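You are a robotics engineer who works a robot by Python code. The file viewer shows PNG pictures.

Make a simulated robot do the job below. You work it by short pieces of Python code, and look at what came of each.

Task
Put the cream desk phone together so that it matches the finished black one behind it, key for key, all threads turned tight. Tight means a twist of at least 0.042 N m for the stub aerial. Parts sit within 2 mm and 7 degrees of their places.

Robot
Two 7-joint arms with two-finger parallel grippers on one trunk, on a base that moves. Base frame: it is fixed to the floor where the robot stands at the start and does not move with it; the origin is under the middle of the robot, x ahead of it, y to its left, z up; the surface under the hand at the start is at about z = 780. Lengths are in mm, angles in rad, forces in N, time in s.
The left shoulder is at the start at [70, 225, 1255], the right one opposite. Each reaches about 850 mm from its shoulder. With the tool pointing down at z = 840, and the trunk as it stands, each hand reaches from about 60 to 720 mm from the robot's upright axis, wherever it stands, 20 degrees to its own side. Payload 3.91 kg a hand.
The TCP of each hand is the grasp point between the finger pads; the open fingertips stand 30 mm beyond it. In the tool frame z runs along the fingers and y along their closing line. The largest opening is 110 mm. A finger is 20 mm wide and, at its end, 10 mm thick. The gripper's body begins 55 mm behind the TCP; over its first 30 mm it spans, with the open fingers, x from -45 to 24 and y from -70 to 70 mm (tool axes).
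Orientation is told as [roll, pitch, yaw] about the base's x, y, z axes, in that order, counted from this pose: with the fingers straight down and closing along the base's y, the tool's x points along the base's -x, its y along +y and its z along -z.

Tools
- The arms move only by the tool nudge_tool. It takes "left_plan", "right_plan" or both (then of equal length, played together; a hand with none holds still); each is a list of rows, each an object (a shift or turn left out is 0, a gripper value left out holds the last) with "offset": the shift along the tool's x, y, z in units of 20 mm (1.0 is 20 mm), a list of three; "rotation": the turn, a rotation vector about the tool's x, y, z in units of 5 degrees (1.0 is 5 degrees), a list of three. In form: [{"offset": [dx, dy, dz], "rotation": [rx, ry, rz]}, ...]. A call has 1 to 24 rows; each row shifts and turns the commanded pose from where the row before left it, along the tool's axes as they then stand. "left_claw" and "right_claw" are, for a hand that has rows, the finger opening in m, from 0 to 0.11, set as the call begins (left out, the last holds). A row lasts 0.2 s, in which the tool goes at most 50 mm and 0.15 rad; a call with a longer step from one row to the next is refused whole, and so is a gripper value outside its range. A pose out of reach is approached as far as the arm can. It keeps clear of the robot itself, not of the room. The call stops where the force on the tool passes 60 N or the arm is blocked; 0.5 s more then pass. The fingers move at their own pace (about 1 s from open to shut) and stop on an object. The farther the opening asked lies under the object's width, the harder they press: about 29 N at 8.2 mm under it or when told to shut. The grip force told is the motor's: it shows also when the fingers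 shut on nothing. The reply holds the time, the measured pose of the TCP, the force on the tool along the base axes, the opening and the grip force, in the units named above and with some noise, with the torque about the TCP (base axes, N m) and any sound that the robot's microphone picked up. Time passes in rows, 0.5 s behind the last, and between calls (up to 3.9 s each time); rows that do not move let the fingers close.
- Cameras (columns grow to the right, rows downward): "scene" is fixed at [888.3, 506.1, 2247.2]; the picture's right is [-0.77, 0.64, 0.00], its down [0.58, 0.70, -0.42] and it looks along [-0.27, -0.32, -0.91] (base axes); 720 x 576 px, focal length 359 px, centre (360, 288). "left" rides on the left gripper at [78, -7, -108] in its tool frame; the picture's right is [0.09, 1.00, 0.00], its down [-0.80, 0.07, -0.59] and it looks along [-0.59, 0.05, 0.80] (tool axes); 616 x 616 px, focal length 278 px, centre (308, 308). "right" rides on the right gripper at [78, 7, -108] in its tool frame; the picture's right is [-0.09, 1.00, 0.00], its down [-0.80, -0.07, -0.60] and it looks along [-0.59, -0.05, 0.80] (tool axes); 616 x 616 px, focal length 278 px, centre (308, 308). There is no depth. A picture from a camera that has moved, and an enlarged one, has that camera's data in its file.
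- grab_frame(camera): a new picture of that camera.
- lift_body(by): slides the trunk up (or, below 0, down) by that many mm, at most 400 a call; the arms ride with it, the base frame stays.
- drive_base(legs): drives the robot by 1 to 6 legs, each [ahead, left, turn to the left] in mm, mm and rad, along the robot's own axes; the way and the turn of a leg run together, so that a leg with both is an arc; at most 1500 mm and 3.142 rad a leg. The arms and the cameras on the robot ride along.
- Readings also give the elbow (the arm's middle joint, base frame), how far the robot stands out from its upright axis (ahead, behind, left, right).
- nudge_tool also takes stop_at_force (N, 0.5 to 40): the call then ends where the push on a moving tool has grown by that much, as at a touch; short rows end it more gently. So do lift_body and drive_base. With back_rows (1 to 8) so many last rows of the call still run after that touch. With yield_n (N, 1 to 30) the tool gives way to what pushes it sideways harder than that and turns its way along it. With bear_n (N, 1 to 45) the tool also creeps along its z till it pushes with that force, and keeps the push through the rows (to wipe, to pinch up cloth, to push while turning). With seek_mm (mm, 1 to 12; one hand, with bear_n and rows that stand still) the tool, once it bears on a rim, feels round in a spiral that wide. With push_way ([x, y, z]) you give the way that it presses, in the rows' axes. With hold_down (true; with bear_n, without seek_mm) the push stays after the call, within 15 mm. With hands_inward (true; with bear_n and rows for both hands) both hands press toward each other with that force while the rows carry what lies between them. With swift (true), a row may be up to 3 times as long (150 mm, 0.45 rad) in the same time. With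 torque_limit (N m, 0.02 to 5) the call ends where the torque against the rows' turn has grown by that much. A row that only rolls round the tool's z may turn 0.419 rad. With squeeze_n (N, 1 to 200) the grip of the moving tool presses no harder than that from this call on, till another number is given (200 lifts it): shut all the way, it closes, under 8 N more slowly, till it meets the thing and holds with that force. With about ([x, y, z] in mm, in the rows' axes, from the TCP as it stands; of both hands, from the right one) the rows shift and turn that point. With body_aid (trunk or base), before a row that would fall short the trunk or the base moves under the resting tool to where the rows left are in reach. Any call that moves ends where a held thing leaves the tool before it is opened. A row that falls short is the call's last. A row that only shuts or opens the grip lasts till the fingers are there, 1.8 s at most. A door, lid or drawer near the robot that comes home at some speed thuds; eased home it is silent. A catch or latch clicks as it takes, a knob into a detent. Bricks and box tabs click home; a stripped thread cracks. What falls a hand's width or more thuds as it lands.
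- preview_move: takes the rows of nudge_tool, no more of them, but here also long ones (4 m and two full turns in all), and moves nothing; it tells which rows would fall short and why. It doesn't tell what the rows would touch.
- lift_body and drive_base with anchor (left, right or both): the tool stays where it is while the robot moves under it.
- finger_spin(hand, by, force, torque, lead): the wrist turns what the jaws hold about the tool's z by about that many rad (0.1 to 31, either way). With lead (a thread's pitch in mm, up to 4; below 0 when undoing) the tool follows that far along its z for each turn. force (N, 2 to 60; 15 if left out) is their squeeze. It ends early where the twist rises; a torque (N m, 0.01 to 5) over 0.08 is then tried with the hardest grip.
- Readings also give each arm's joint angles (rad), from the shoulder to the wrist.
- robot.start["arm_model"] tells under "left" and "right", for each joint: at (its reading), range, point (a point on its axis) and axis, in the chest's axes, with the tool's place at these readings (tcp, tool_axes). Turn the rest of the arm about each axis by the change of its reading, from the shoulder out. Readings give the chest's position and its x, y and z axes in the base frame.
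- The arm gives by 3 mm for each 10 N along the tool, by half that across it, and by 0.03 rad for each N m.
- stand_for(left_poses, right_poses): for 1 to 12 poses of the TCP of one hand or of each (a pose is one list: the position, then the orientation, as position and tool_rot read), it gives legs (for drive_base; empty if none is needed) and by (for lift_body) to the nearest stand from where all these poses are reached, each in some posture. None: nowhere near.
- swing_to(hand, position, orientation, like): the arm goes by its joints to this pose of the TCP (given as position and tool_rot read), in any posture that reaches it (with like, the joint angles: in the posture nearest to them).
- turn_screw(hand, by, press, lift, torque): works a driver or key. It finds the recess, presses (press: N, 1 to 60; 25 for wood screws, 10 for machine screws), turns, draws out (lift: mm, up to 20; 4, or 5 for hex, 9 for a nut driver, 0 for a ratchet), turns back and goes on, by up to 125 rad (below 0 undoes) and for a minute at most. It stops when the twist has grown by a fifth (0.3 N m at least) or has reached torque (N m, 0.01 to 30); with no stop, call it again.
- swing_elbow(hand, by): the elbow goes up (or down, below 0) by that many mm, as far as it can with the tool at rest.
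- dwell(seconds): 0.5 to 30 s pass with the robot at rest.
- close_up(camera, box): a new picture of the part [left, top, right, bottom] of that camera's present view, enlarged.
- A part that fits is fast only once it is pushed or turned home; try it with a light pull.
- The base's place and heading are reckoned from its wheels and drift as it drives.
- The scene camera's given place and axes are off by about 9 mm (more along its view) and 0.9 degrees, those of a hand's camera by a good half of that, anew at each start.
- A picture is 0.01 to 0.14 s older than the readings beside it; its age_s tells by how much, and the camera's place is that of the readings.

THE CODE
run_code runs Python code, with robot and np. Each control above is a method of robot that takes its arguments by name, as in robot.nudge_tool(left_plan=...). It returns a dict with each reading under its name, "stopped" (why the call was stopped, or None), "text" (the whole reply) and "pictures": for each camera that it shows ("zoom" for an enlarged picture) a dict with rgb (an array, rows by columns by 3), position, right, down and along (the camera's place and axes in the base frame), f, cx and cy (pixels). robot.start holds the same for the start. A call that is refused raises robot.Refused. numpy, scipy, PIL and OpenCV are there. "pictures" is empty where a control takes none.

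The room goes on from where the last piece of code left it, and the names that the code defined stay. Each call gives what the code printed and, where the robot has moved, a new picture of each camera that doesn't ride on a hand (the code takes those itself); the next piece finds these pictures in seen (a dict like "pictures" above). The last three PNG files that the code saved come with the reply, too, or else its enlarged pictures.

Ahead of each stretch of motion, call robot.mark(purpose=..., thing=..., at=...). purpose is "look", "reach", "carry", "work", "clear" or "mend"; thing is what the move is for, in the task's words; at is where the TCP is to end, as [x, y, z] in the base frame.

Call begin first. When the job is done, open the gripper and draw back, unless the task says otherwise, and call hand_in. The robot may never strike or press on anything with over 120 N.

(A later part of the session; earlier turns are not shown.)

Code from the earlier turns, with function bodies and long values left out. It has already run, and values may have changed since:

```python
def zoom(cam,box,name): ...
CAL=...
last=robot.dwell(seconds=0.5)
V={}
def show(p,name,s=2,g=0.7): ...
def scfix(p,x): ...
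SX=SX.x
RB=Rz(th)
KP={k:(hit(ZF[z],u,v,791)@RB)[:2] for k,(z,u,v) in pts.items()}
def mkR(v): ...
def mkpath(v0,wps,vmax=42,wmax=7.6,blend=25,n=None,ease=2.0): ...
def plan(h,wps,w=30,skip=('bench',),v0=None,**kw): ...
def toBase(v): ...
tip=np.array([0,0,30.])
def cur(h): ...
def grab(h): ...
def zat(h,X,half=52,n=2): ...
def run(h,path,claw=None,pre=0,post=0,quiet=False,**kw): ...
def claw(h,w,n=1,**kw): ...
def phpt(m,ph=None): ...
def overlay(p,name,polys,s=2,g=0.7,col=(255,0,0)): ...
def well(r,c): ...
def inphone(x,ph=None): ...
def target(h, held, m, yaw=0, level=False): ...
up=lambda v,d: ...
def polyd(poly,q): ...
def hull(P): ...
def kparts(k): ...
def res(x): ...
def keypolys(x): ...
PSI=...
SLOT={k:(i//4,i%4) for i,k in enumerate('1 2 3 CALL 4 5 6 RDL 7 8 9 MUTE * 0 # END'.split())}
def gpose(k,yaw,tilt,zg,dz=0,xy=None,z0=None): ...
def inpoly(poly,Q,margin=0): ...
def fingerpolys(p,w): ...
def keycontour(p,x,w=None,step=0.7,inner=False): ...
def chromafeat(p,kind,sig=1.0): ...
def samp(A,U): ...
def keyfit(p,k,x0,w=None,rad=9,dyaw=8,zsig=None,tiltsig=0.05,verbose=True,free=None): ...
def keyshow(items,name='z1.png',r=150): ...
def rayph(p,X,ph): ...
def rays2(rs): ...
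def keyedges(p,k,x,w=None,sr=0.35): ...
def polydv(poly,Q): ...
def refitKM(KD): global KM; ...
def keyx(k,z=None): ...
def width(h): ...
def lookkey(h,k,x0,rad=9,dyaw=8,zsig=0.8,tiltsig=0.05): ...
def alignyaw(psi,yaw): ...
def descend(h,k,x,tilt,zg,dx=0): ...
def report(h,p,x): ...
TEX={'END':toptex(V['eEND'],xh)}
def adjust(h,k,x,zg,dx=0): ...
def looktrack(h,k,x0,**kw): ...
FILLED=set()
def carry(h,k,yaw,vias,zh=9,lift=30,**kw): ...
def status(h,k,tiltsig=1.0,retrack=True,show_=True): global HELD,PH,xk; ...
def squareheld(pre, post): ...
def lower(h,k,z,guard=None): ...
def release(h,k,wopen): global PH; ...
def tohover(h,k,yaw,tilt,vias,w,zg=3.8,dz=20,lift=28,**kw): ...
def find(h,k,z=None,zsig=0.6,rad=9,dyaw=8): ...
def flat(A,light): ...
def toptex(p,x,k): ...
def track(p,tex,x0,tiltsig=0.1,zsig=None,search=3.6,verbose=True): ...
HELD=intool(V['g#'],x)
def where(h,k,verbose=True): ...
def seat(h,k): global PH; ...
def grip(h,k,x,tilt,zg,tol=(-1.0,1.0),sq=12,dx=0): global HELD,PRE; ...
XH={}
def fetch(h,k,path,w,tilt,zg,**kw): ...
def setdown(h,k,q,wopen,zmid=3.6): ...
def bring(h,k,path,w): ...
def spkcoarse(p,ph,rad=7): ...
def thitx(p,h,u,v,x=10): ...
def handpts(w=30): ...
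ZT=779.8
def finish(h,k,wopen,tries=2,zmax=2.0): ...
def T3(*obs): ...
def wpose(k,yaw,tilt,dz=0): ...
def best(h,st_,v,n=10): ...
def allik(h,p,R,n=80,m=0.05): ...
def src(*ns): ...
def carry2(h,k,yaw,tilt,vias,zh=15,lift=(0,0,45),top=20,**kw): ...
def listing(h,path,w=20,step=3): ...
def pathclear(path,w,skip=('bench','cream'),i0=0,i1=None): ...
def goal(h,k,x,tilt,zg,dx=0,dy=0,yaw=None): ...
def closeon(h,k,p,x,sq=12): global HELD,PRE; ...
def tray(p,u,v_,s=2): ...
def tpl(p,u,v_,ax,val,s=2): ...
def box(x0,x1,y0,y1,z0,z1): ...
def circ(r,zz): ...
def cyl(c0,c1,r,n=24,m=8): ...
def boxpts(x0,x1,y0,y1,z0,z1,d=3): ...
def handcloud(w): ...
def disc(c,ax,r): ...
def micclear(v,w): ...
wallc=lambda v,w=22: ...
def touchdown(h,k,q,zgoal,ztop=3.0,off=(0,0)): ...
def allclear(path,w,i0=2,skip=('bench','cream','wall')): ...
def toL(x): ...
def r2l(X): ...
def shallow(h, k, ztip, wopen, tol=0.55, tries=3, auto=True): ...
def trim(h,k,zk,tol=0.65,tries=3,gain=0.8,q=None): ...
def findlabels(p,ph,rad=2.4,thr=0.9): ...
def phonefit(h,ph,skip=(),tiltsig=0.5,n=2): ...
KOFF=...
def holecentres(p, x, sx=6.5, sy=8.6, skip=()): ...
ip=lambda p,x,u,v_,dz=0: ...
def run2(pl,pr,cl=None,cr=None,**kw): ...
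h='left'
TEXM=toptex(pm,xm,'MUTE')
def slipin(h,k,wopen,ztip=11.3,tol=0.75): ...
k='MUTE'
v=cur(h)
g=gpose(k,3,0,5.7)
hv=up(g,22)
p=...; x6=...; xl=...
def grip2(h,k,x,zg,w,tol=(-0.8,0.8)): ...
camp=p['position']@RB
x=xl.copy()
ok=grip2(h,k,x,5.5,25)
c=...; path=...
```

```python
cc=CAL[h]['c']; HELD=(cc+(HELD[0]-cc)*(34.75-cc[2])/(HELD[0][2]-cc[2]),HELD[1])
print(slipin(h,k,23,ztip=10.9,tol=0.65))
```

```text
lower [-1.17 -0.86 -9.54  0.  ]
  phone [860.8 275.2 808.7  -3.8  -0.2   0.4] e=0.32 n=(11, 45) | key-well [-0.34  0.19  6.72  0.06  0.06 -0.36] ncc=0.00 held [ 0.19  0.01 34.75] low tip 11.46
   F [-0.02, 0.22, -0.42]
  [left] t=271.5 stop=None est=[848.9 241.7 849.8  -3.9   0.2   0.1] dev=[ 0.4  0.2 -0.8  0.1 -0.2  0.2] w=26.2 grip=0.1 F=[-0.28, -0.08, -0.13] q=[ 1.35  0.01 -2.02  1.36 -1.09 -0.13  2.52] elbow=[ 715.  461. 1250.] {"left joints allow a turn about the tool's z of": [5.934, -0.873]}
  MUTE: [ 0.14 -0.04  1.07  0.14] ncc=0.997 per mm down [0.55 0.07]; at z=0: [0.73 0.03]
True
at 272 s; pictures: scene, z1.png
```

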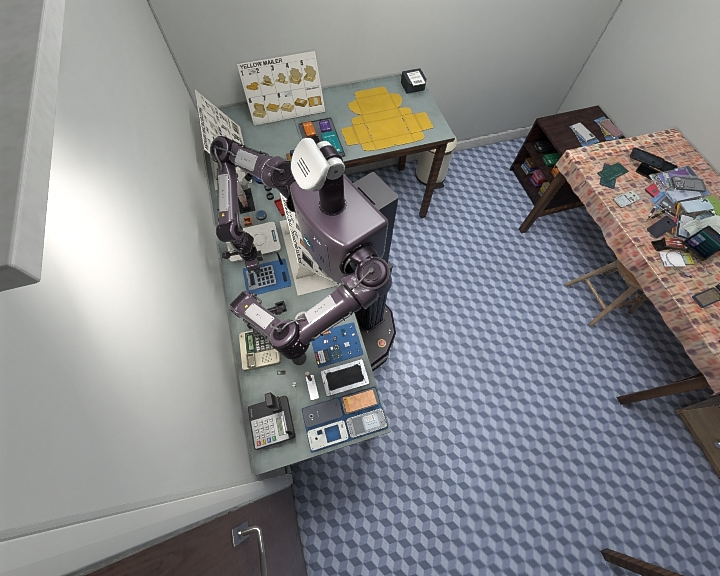

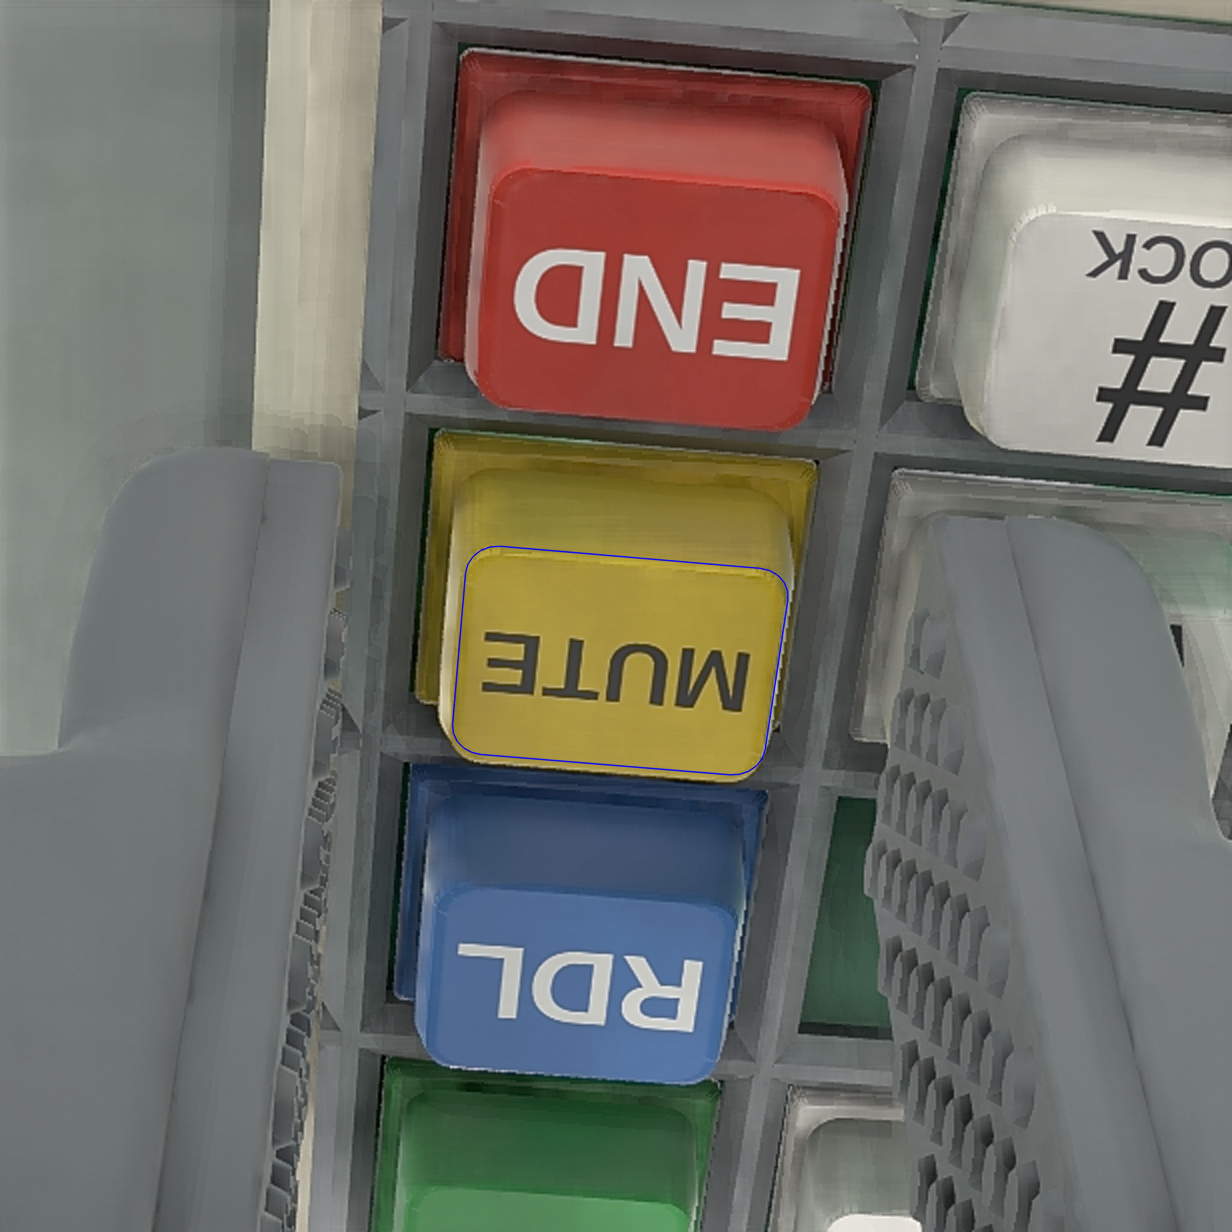

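```python
KOFF['MUTE']=np.array([.3,0,0])
k='0'; v=cur(h); g=gpose(k,-19.9,0,5.8); hv=up(g,22)
path=plan(h,[up(v,16),[790,282,864,-17,0],hv],w=23,blend=12); c=allclear(path,23,2); print(c, min(pathclear(path,23,('bench',),2)))
robot.mark(purpose='reach',thing='0 key',at=toBase(g))
r=run(h,path); p,x=find(h,k); TEX[k]=toptex(p,x,k); XH[k]=x
if abs(x[2]-ZT)<2.6 and np.linalg.norm(x[:2]-KP[k])<8 and grip2(h,k,x,5.8,None):
    PH=np.r_[860.8,275.8,809.3,-3.8,0,0]
    path,w=carry2(h,k,-94,0,[],zh=14.5,lift=(0,0,50),top=14); c=allclear(path,17,2); print(c,min(pathclear(path,17,('bench',),1)))
    if c[1][0]>8: q=bring(h,k,path,w)
```

```text
left: rows 5, ikfail [], arm (69.7, 'wall', 15)@0, hand (9.7, 'cream', 65)@0, self 132, end q [ 1.38  0.21 -2.13  1.66 -0.98 -0.24  2.3 ] elbow [ 694.  516. 1258.]
  preview: every row is in reach
('obj', (41.7, 'ringW'), 'wall', np.float64(109.7), 'mic', None) (20.1, 'cream', 78)
  [left] t=273.0 stop=None est=[774.7 290.3 837.5 -19.8  -0.   -0.1] dev=[-1.3 -0.4 -0.2  0.1 -0.  -0.2] w=22.8 grip=0.0 F=[-0.1, 0.3, 0.0] q=[ 1.39  0.22 -2.13  1.68 -0.99 -0.24  2.31] elbow=[ 693.  519. 1259.] {"left joints allow a turn about the tool's z of": [5.585, -0.873]}
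  key 0: [773.79 289.37 780.37  70.72   0.    -0.02] n=139/141 med=0.055mm
  free-depth [773.78 289.37 780.4   70.73]
  [left] t=274.4 stop=None est=[773.8 289.6 816.2 -19.3  -0.   -0. ] dev=[ 0.2  1.5  0.1 -0.  -0.1 -0.2] w=22.8 grip=0.1 F=[-0.6, -0.3, 0.1] q=[ 1.34  0.19 -2.16  1.62 -0.94 -0.25  2.29] elbow=[ 694.  512. 1247.] {"left joints allow a turn about the tool's z of": [5.585, -1.222]}
  track: [774.36 289.02 780.64  70.75  -0.01  -0.04] ncc=0.998
  tips off key: along -0.70 across 0.34; low corner 5.55 above key foot; yaw err -0.0
  [left] t=275.9 stop=None est=[773.8 289.6 816.2 -19.3   0.   -0. ] dev=[ 0.  -0.2  0.2 -0.   0.2 -0.1] w=12.0 grip=10.4 F=[0.08, -0.09, 0.36] q=[ 1.34  0.2  -2.16  1.62 -0.94 -0.26  2.29] elbow=[ 694.  512. 1247.] {"left joints allow a turn about the tool's z of": [5.585, -1.222]}
  track: [774.2  289.24 780.71  70.99  -0.02  -0.09] ncc=0.987
  pre [-0.7  -0.33 35.55] held [-0.46 -0.14 35.51]
left: rows 14, ikfail [], arm (94.4, 'wall', 15)@14, hand (19.3, 'cream', 64)@14, self 142, end q [ 1.59  0.02 -2.32  1.53 -0.82  0.05  1.1 ] elbow [ 722.  468. 1318.]
  preview: every row is in reach
('obj', (44.2, 'ringW'), 'wall', np.float64(97.6), 'mic', None) (19.3, 'cream', 64)
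  [left] t=279.2 stop=None est=[833.6 289.7 859.3 -94.   -0.   -0. ] dev=[ 1.7  0.8  0.   0.2 -0.1 -0.2] w=12.0 grip=10.8 F=[-0.3, 0.0, 0.1] q=[ 1.51  0.1  -2.19  1.53 -0.94 -0.04  1.02] elbow=[ 715.  488. 1295.] {"left joints allow a turn about the tool's z of": [4.189, -2.269]}
  phone [860.9 276.4 809.2  -4.   -0.3  -0. ] e=0.35 n=(10, 45) | key-well [ 0.11 -0.29 15.21  0.21  0.25 -0.03] ncc=0.98 held [-0.16 -0.19 35.01] low tip 20.21
at 279 s; pictures: scene, z1.png
```

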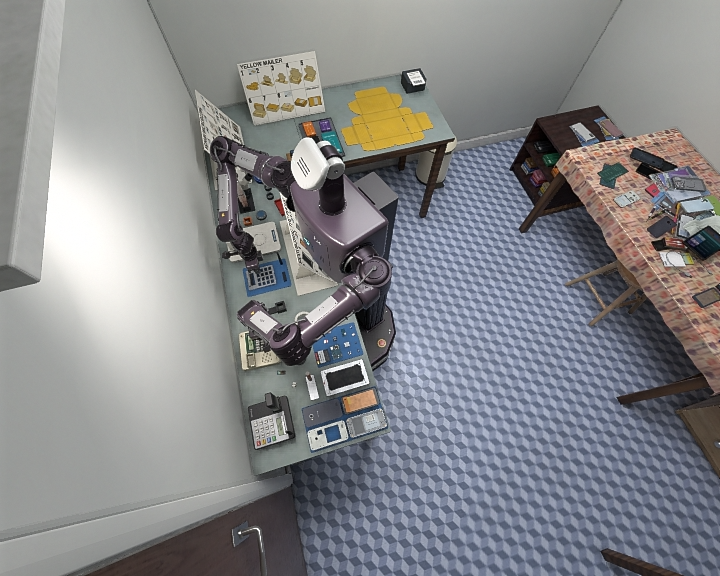

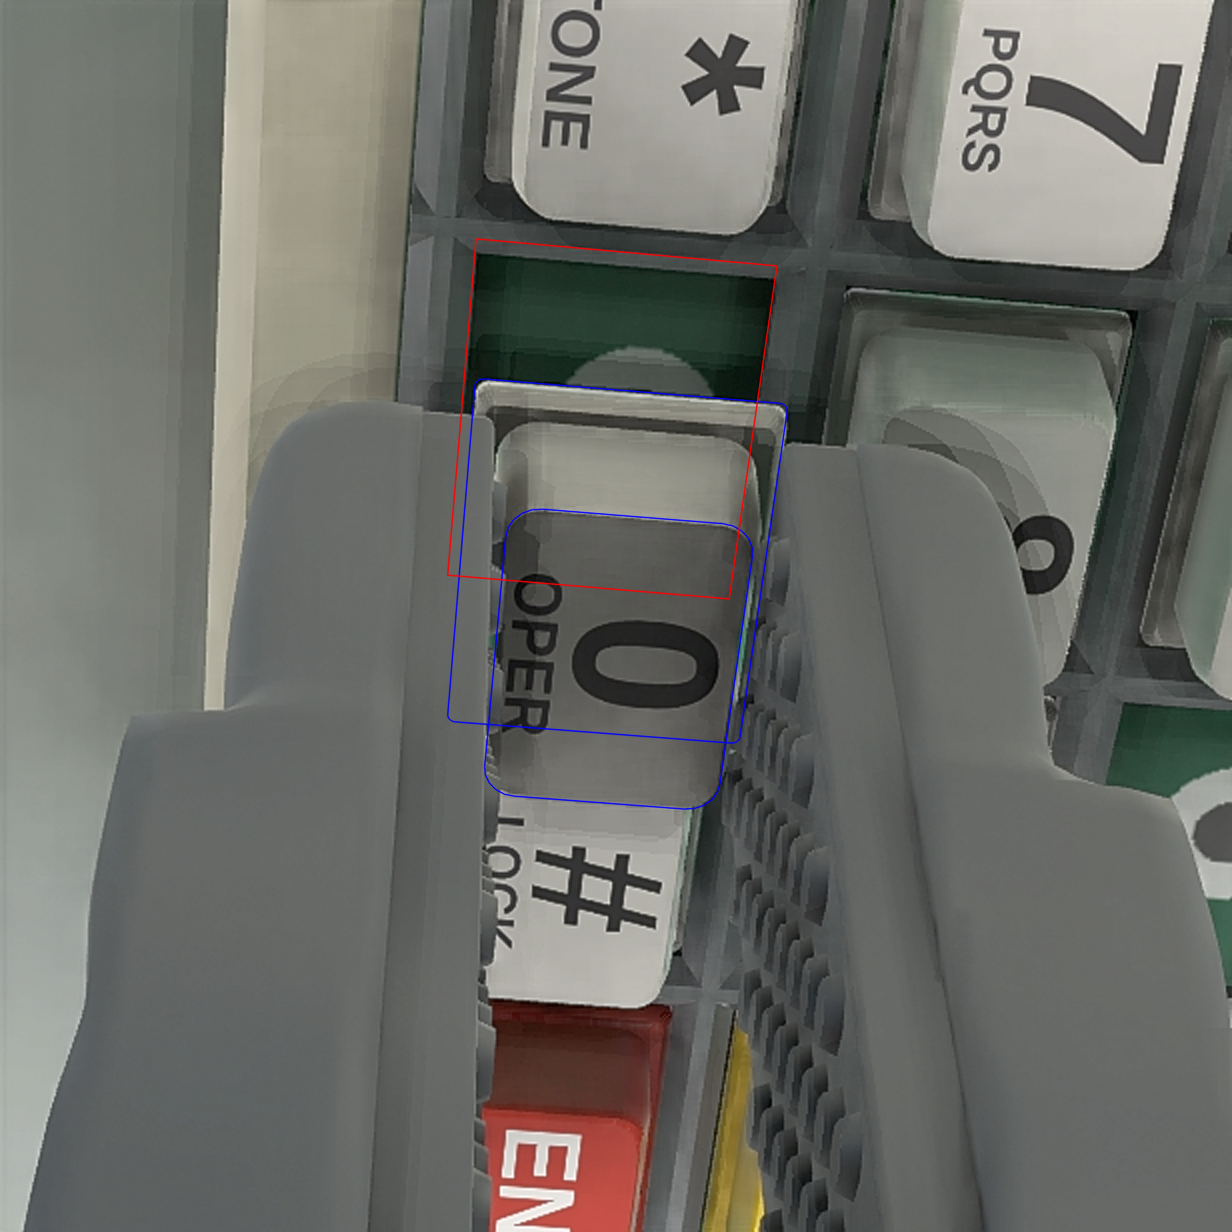

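```python
V['L_0']=grab(h); V['L_0']['PH']=PH.copy(); V['L_0c']=zat(h,phpt([60,78,20]),130,2); V['L_0c']['PH']=PH.copy()
print(slipin(h,k,24,ztip=10.9,tol=0.7))
```

```text
lower [-0.04  0.29 -8.92  0.  ]
  phone [860.8 277.3 808.4  -3.9  -0.3  -0.1] e=0.37 n=(10, 45) | key-well [ 0.37 -0.97  7.34  0.16  0.29  0.03] ncc=0.00 held [-0.16 -0.19 35.01] low tip 12.34
   F [-0.49, -0.06, -0.46]
  trim [-0.24  0.79 -1.09]
  phone [860.8 276.4 809.3  -3.9  -0.2  -0. ] e=0.33 n=(9, 45) | key-well [-0.08  0.88  5.41  0.18  0.24 -0.01] ncc=0.00 held [-0.16 -0.19 35.01] low tip 10.41
   F [-0.11, 0.04, 0.32]
  trim [ 0.01 -0.7   0.46]
  phone [860.9 276.9 809.7  -3.9  -0.3  -0.1] e=0.38 n=(10, 45) | key-well [ 0.13 -0.2   5.37  0.18  0.29  0.03] ncc=0.00 held [-0.16 -0.19 35.01] low tip 10.36
   F [-0.5, 0.35, 0.02]
  [left] t=282.8 stop=None est=[833.8 290.2 849.9 -94.   -0.   -0.1] dev=[ 1.4  0.2 -0.4  0.1 -0.  -0.2] w=24.0 grip=0.0 F=[0.2, -0.02, 0.05] q=[ 1.49  0.09 -2.2   1.5  -0.93 -0.04  1.01] elbow=[ 714.  488. 1287.] {"left joints allow a turn about the tool's z of": [4.189, -2.269]}
  0: [0.07 0.29 1.19 1.2 ] ncc=0.998 per mm down [ 0.07 -0.55]; at z=0: [ 0.15 -0.36]
True
at 283 s; pictures: scene, z1.png
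```

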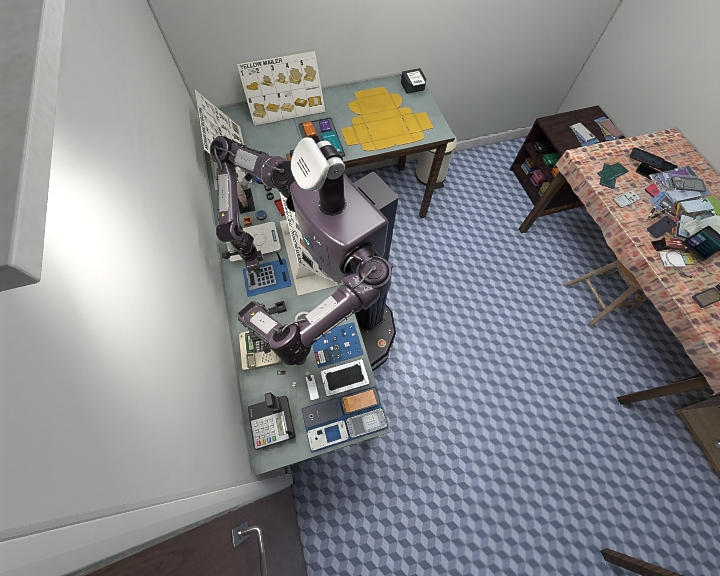

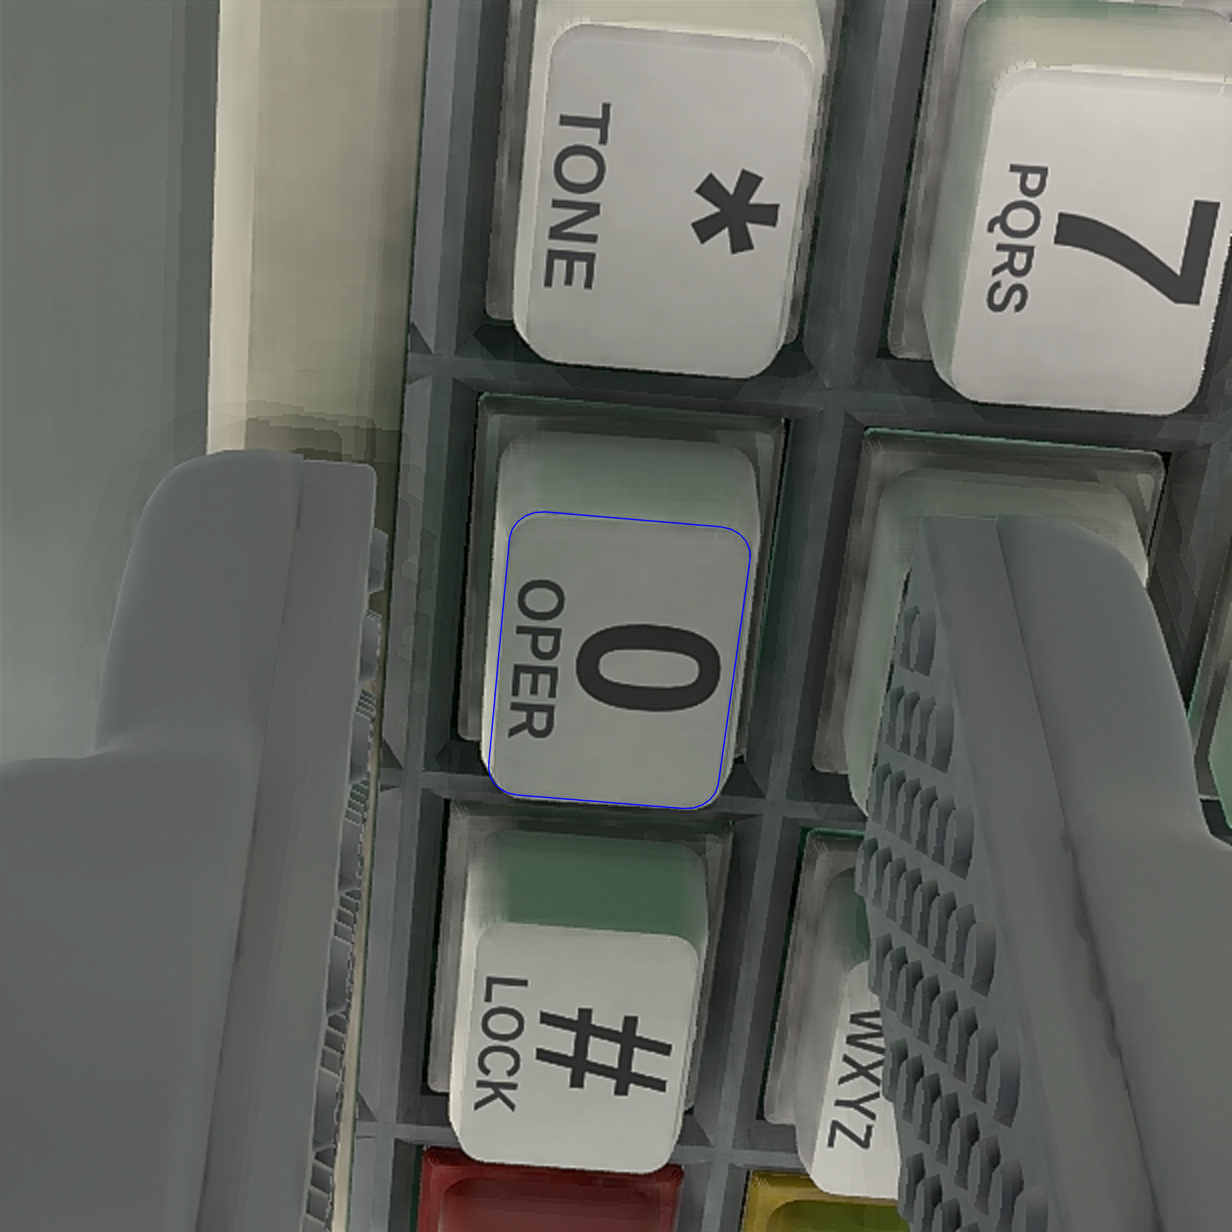

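```python
KOFF['0']=np.array([.1,0,0])
k='6'; v=cur(h); g=gpose(k,-23.8,0,5.8); hv=up(g,22)
path=plan(h,[v+[0,0,16,3,0,0],[800,410,880,-50,0],up(hv,22)+[0,-4,0,-3,0,0],hv],w=24,blend=12); c=allclear(path,24,2); print(c, pathclear([g],24))
robot.mark(purpose='reach',thing='6 key',at=toBase(g))
if c[1][0]>12:
    r=run(h,path); p,x=find(h,k); TEX[k]=toptex(p,x,k); XH[k]=x
    if abs(x[2]-ZT)<2.6 and np.linalg.norm(x[:2]-KP[k])<8: ok=grip2(h,k,x,5.8,None)
```

```text
left: rows 12, ikfail [], arm (50.0, 'blackhs', 13)@12, hand (9.8, 'cream', 78)@0, self 145, end q [ 1.42  0.67 -2.14  1.61 -0.91 -0.14  1.72] elbow [ 605.  618. 1278.]
  preview: every row is in reach
('obj', (15.6, 'blackph'), 'wall', np.float64(100.0), 'mic', None) [(13.1, 'blackph', 72)]
  [left] t=285.6 stop=None est=[787.  484.7 837.6 -23.8   0.   -0.1] dev=[ 1.3 -0.6  0.1 -0.1  0.  -0.1] w=24.0 grip=0.1 F=[-0.4, 0.0, -0.5] q=[ 1.42  0.68 -2.14  1.62 -0.91 -0.15  1.73] elbow=[ 603.  621. 1276.] {"left joints allow a turn about the tool's z of": [4.887, -1.396]}
  key 6: [787.23 485.13 779.99 156.27   0.03  -0.  ] n=142/142 med=0.057mm
  free-depth [787.21 485.13 780.02 156.27]
  [left] t=287.1 stop=None est=[787.  485.3 815.8 -23.8   0.   -0. ] dev=[-1.7  1.5  0.1 -0.3  0.  -0.1] w=24.0 grip=0.0 F=[0.6, 1.0, 0.7] q=[ 1.38  0.65 -2.14  1.57 -0.87 -0.15  1.7 ] elbow=[ 603.  616. 1266.] {"left joints allow a turn about the tool's z of": [4.887, -1.571]}
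  track: [787.28 484.94 779.48 156.47   0.03  -0.01] ncc=0.998
  tips off key: along -0.44 across 0.24; low corner 6.32 above key foot; yaw err -0.2
  [left] t=288.3 stop=None est=[787.  485.5 815.8 -23.7  -0.   -0.1] dev=[-0.1  1.3 -0.2  0.3 -0.2 -0.2] w=16.1 grip=10.3 F=[0.07, 0.18, 0.01] q=[ 1.37  0.65 -2.14  1.56 -0.88 -0.15  1.71] elbow=[ 605.  616. 1265.] {"left joints allow a turn about the tool's z of": [4.887, -1.571]}
  track: [788.08 485.08 779.65 156.51   0.04   0.05] ncc=0.992
  pre [-0.44 -0.24 36.32] held [-1.23  0.06 36.13]
at 288 s; pictures: scene, z1.png
```

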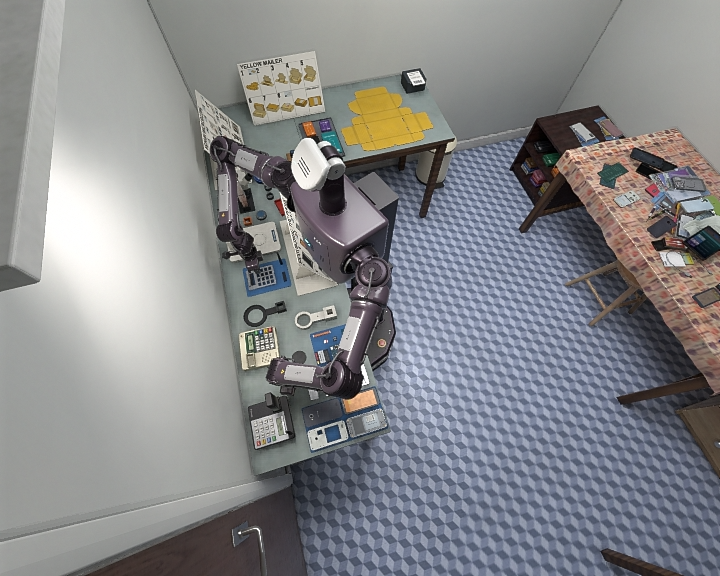

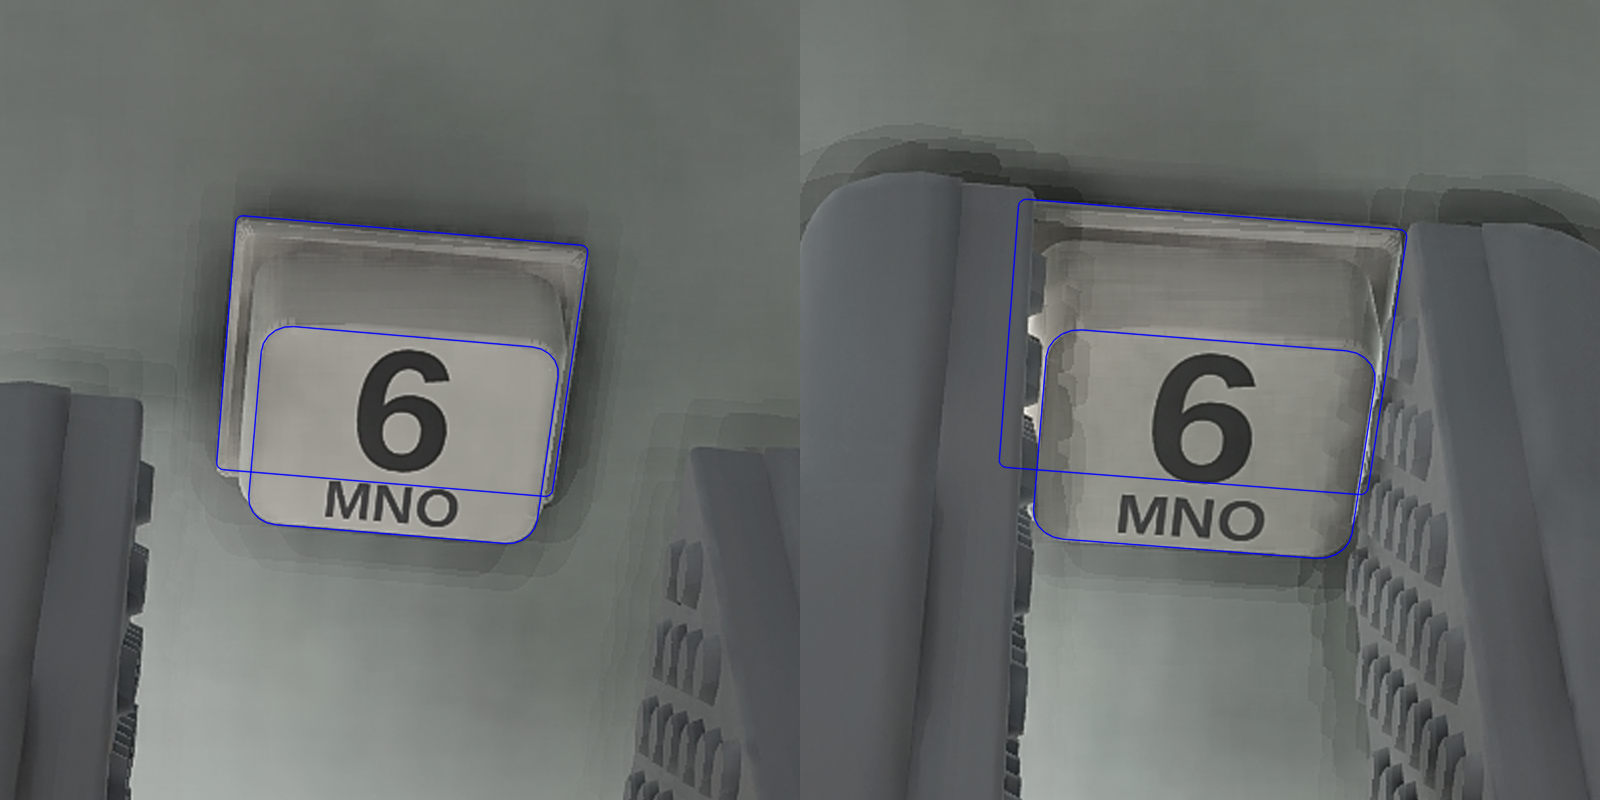

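```python
PH=np.r_[860.8,276.5,809.3,-3.9,0,0]
path,w=carry2(h,k,-184,0,[[797,405,885,-62,0],[830,310,882,-135,0]],zh=14.5,lift=(0,-3,45),top=14,wmax=8.3); c=allclear(path,17,2); print(c,len(path)-1)
if c[1][0]>12 and c[3]>10: q=bring(h,k,path,w); V['L_6']=grab(h); V['L_6']['PH']=PH.copy(); show(V['L_6'],'a.png')
```

```text
left: rows 23, ikfail [], arm (34.0, 'blackhs', 13)@0, hand (7.0, 'wall', 50)@23, self 128, end q [ 1.64 -0.17 -2.44  1.38 -0.71  0.22 -0.39] elbow [ 735.  416. 1330.]
  preview: every row is in reach
('obj', (17.2, 'blackhs'), 'wall', np.float64(16.5), 'mic', None) 23
  [left] t=293.5 stop=None est=[ 871.1  263.9  859.8 -184.1   -0.1   -0.1] dev=[ 0.6 -0.9 -0.3  0.  -0.1 -0.1] w=16.0 grip=10.3 F=[-0.7, 0.4, -0.2] q=[ 1.55 -0.06 -2.26  1.37 -0.88  0.1  -0.51] elbow=[ 731.  442. 1308.] {"left joints allow a turn about the tool's z of": [2.618, -4.014]}
  phone [861.5 275.6 809.1  -3.7  -0.1   0. ] e=0.31 n=(9, 45) | key-well [ 0.27  0.36 15.5  -0.15  0.14  0.05] ncc=0.99 held [-0.67 -0.02 35.17] low tip 20.66
at 294 s; pictures: scene, z1.png, a.png
```

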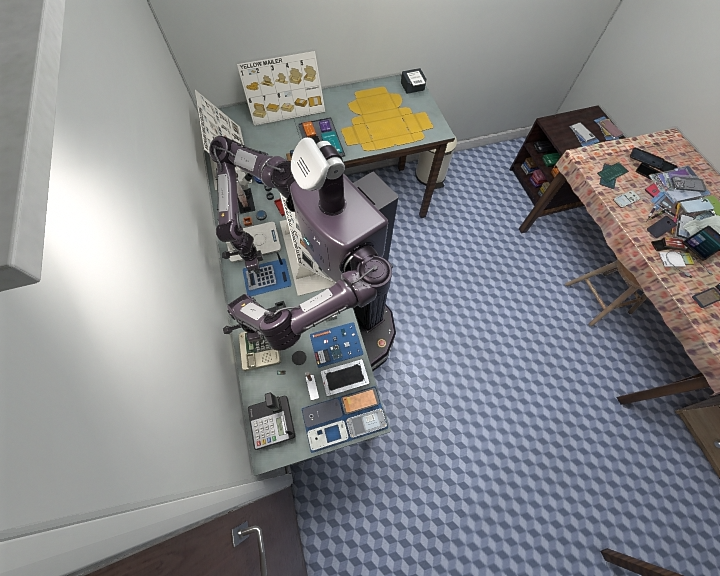

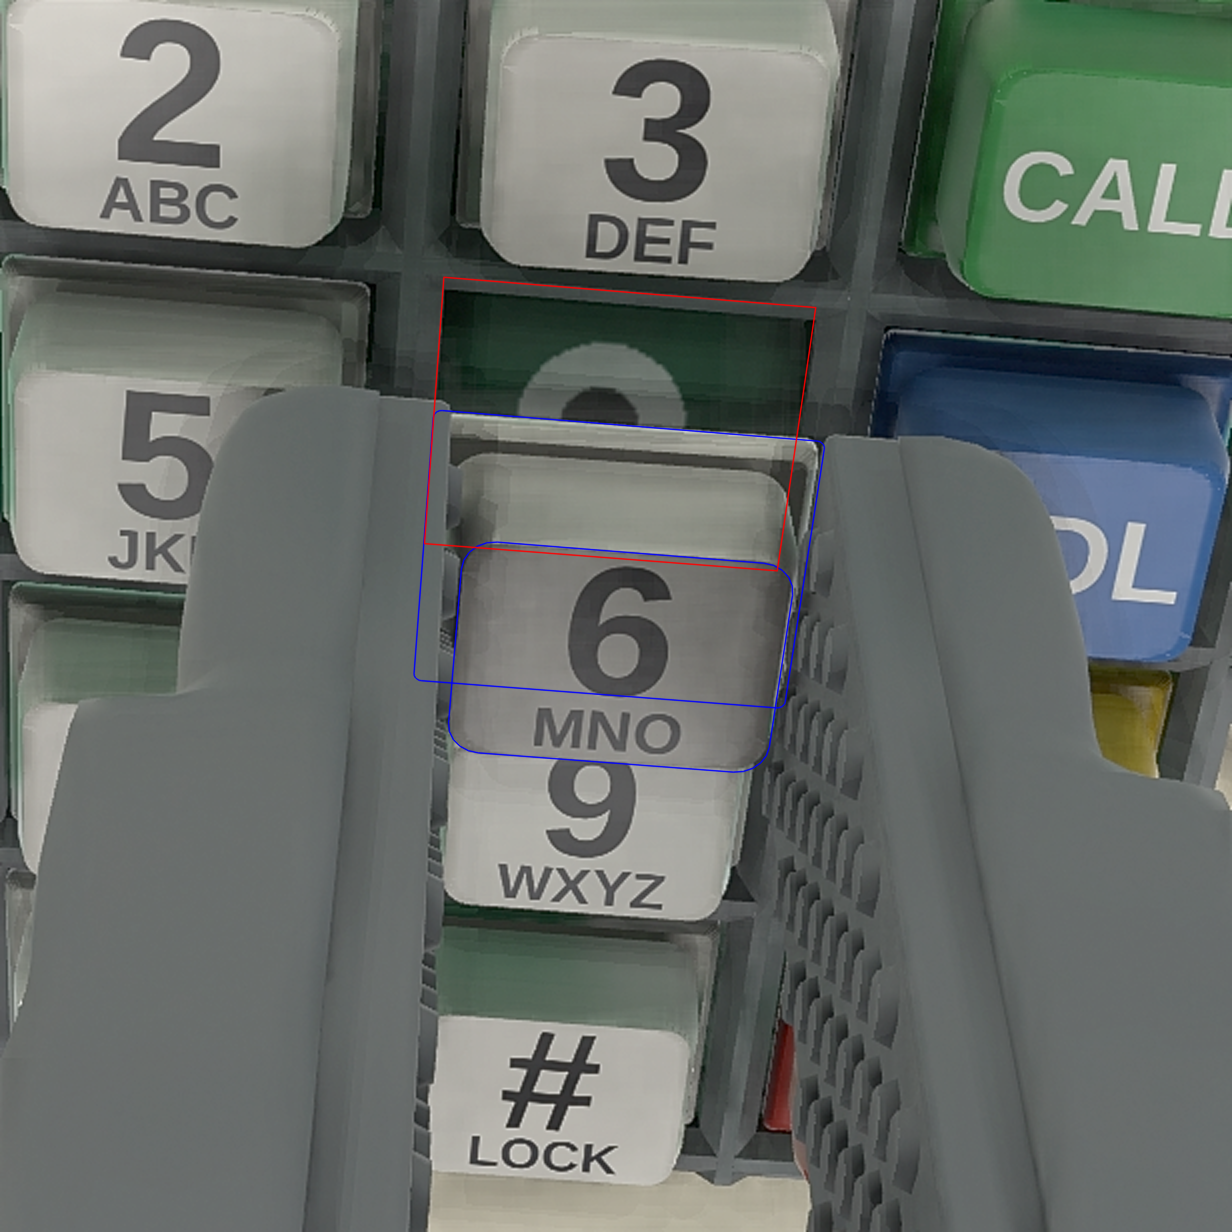

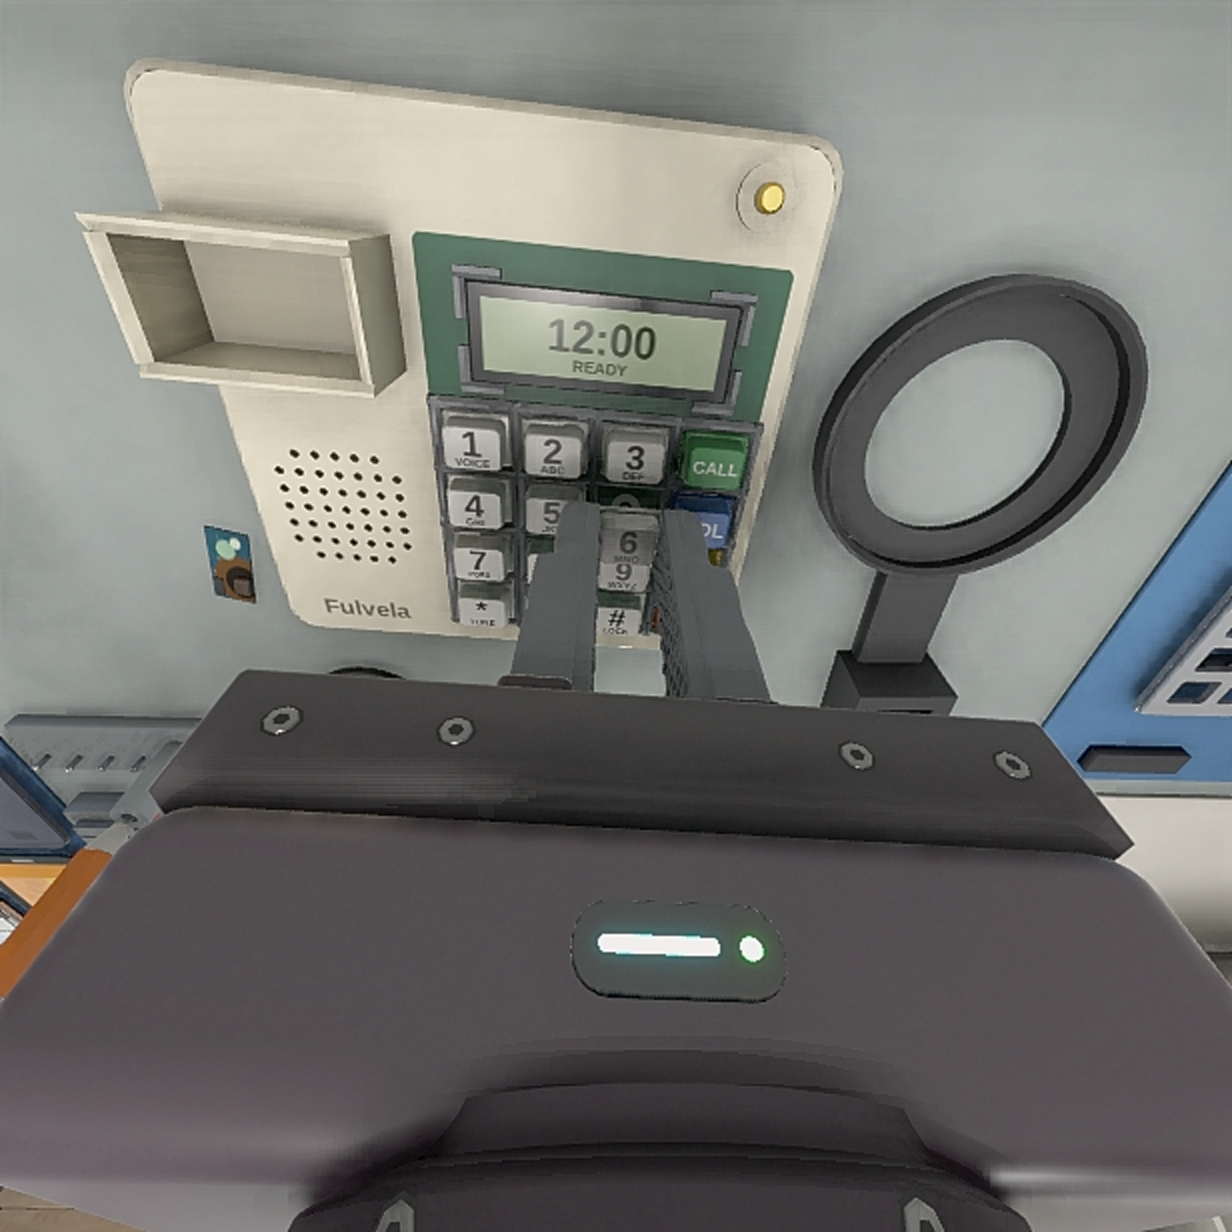

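```python
for nm,m,half in(('L_6s',[90.5,-34.5,4],52),('L_6c',[60,78,15],110)): V[nm]=zat(h,phpt(m),half,3); V[nm]['PH']=PH.copy()
cc=CAL[h]['c']; HELD=(cc+(HELD[0]-cc)*(35.6-cc[2])/(HELD[0][2]-cc[2]),HELD[1])
print(slipin(h,k,24,ztip=11.0,tol=0.7))
```

```text
lower [-0.03 -0.32 -9.27  0.  ]
  phone [861.6 275.8 809.7  -3.8  -0.2   0. ] e=0.31 n=(9, 45) | key-well [-0.07 -0.04  5.14 -0.08  0.16  0.05] ncc=0.00 held [-0.9   0.01 35.6 ] low tip 10.72
   F [0.04, -0.13, 0.3]
  [left] t=295.8 stop=None est=[ 871.1  263.6  850.5 -184.1   -0.1   -0.1] dev=[ 0.5 -0.1  0.1  0.   0.  -0.1] w=25.9 grip=0.1 F=[-0.2, 0.17, -0.22] q=[ 1.51 -0.07 -2.25  1.34 -0.9   0.08 -0.54] elbow=[ 727.  444. 1295.] {"left joints allow a turn about the tool's z of": [2.618, -4.014]}
  6: [ 3.73 -0.01  9.94  8.07] ncc=0.916 per mm down [-0.57 -0.08]; at z=0: [-1.9  -0.76]
True
at 296 s; pictures: scene, z1.png
```

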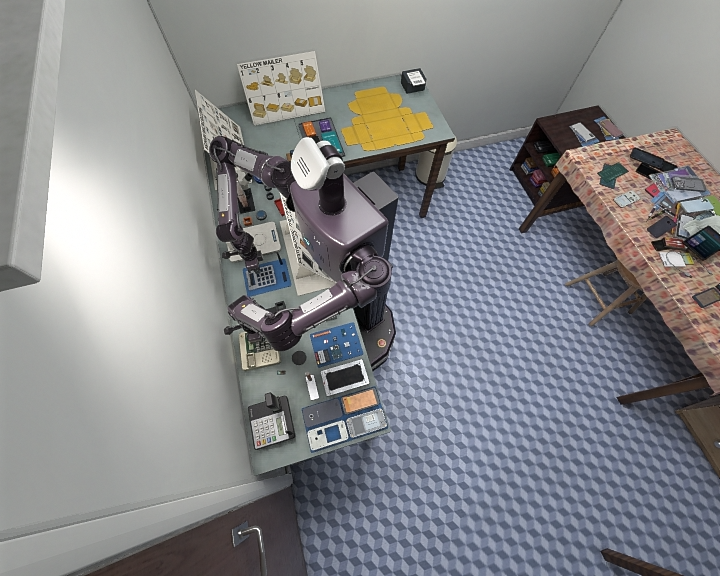

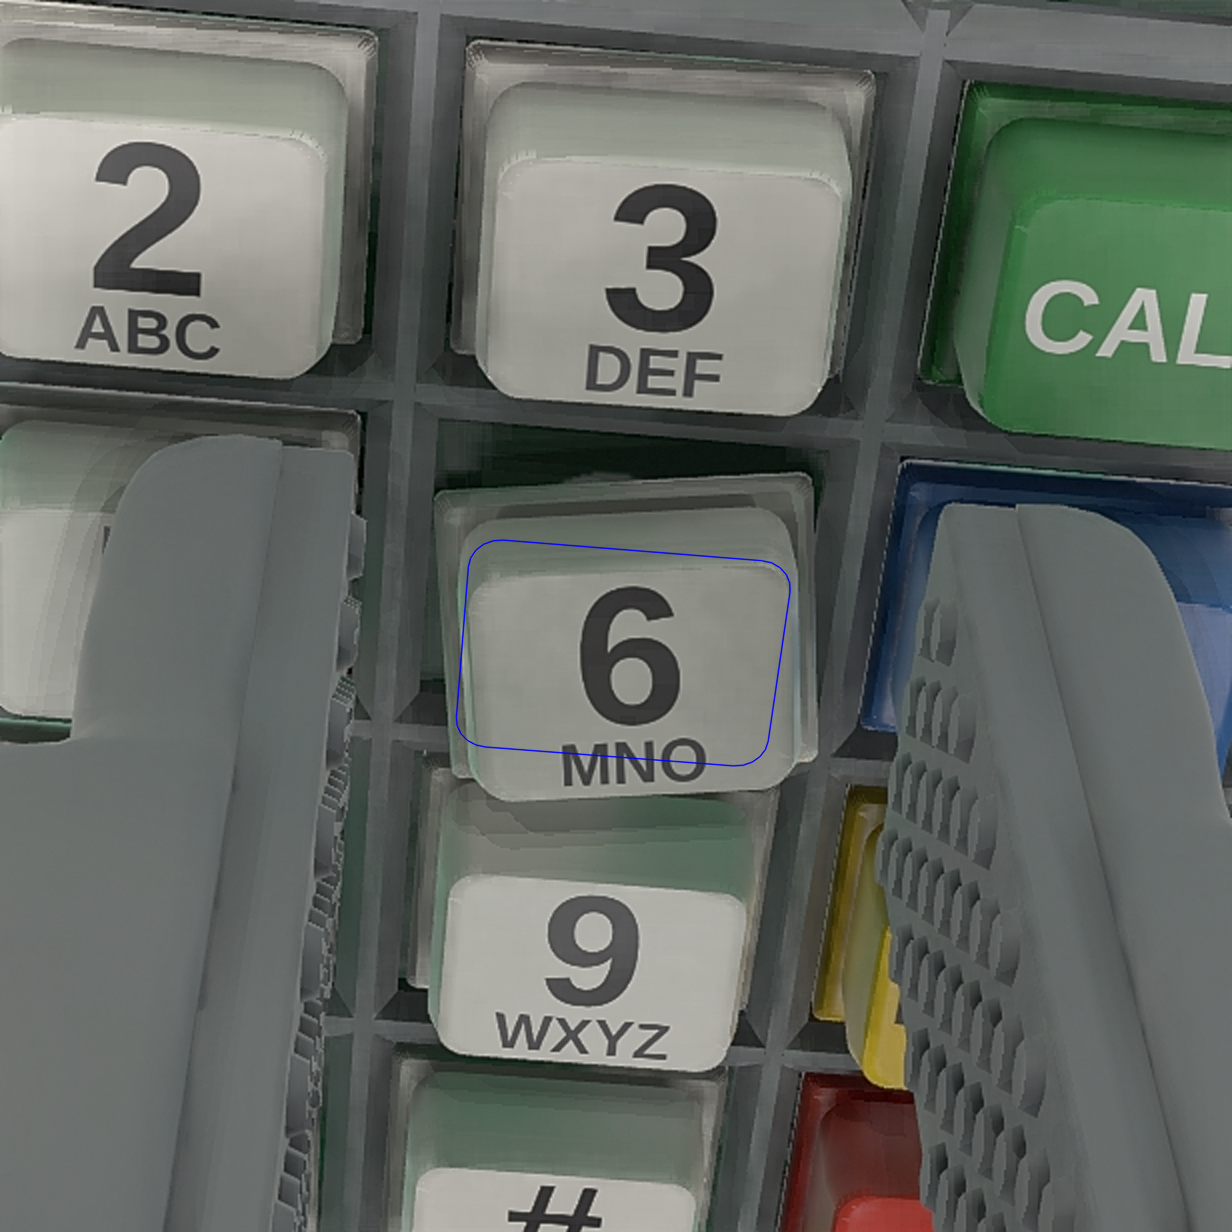

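```python
FILLED.discard(SLOT[k]); PH,e,n,ps=phonefit(h,PH,skip=FILLED|{SLOT[k]})
x0=np.r_[phpt(well(*SLOT[k])+[-0.8,-0.5,2]),PH[3]+8,0,0]; p=zat(h,x0[:3]+[0,0,5],52,3)
for t0 in (0,8,-8):
    xa=x0.copy(); xa[4]=t0; xa,n=track(p,TEX[k],xa,tiltsig=30,zsig=0.3,search=2.4,verbose=False); xb=keyfit(p,k,xa,w=width(h),rad=0,tiltsig=20,verbose=False)
    print(t0,(inphone(xa)-np.r_[well(*SLOT[k]),0,0,0]).round(2),round(n,3),(inphone(xb)-np.r_[well(*SLOT[k]),0,0,0]).round(2))
keyshow([(p,xa),(p,xb)],r=300); print(width(h),last['left_width'])
zs=scfix(zoom('scene',[240,325,280,357],'b.png'),SX)
```

```text
0 [-2.49 -0.71  2.13  8.19 10.68  0.9 ] 0.998 [-3.15 -0.96  0.26  8.6   7.52 -0.49]
8 [-2.53 -0.75  2.07  8.2  10.79  0.69] 0.998 [-3.2  -0.98  0.13  8.63  7.24 -0.58]
-8 [-2.51 -0.66  2.12  8.19 10.74  1.19] 0.998 [-3.24 -0.99  0.03  8.68  7.07 -0.67]
25.9 25.9
at 296 s; pictures: b.png
```

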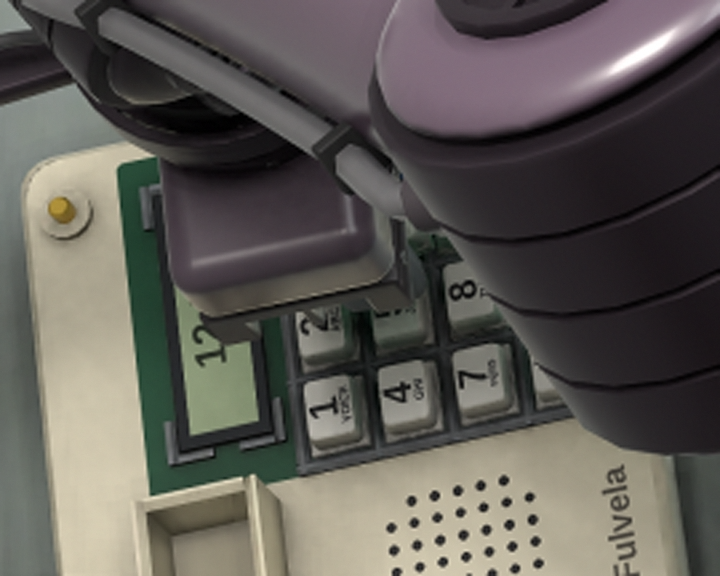

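```python
x6=xa.copy(); x6[2]=xa[2]; robot.mark(purpose='mend',thing='6 key',at=toBase(cur(h)))
r=claw(h,0,squeeze_n=5)
def pose6(x0):
    global PH
    PH,e,n,ps=phonefit(h,PH,skip=FILLED|{SLOT[k]}); p=zat(h,x0[:3]+[0,0,5],52,3); best=None
    for dy in (0,-4,-8):
        xa,n=track(p,TEX[k],x0+[0,0,0,dy,0,0],tiltsig=30,zsig=0.3,search=2.4,verbose=False)
        if best is None or n>best[1]: best=(xa,n)
    xa,n=best; q=inphone(xa)-np.r_[well(*SLOT[k]),0,0,0]; v=cur(h); print('  6:',q.round(2),round(n,3),'tips',inphone(np.r_[v[:3]+mkR(v)@tip,0,0,0])[:3].round(2)-well(*SLOT[k]))
    cw=well(*SLOT[k]); overlay(p,'z1.png',[keypolys(xa)[0],keypolys(xa)[4],[phpt(cw+[sx*7.75,sy*9.7,0]) for sx,sy in((1,1),(1,-1),(-1,-1),(-1,1),(1,1))]],col=[(0,0,255),(0,0,255),(255,0,0)]); return p,xa,q
p,x6,q=pose6(x6)
```

```text
[left] t=298.6 stop=None est=[ 871.3  263.7  850.5 -184.1   -0.1   -0.1] dev=[ 0.8  0.1  0.1  0.  -0.  -0.1] w=0.2 grip=1.6 F=[0.01, -0.06, 0.02] q=[ 1.51 -0.07 -2.25  1.34 -0.9   0.08 -0.54] elbow=[ 727.  444. 1295.] {"left joints allow a turn about the tool's z of": [2.618, -4.014]}
  6: [ 0.03  1.9   2.23  7.12 12.75 13.75] 0.256 tips [ 1.11  -0.305 11.2  ]
at 299 s; pictures: scene, z1.png
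```

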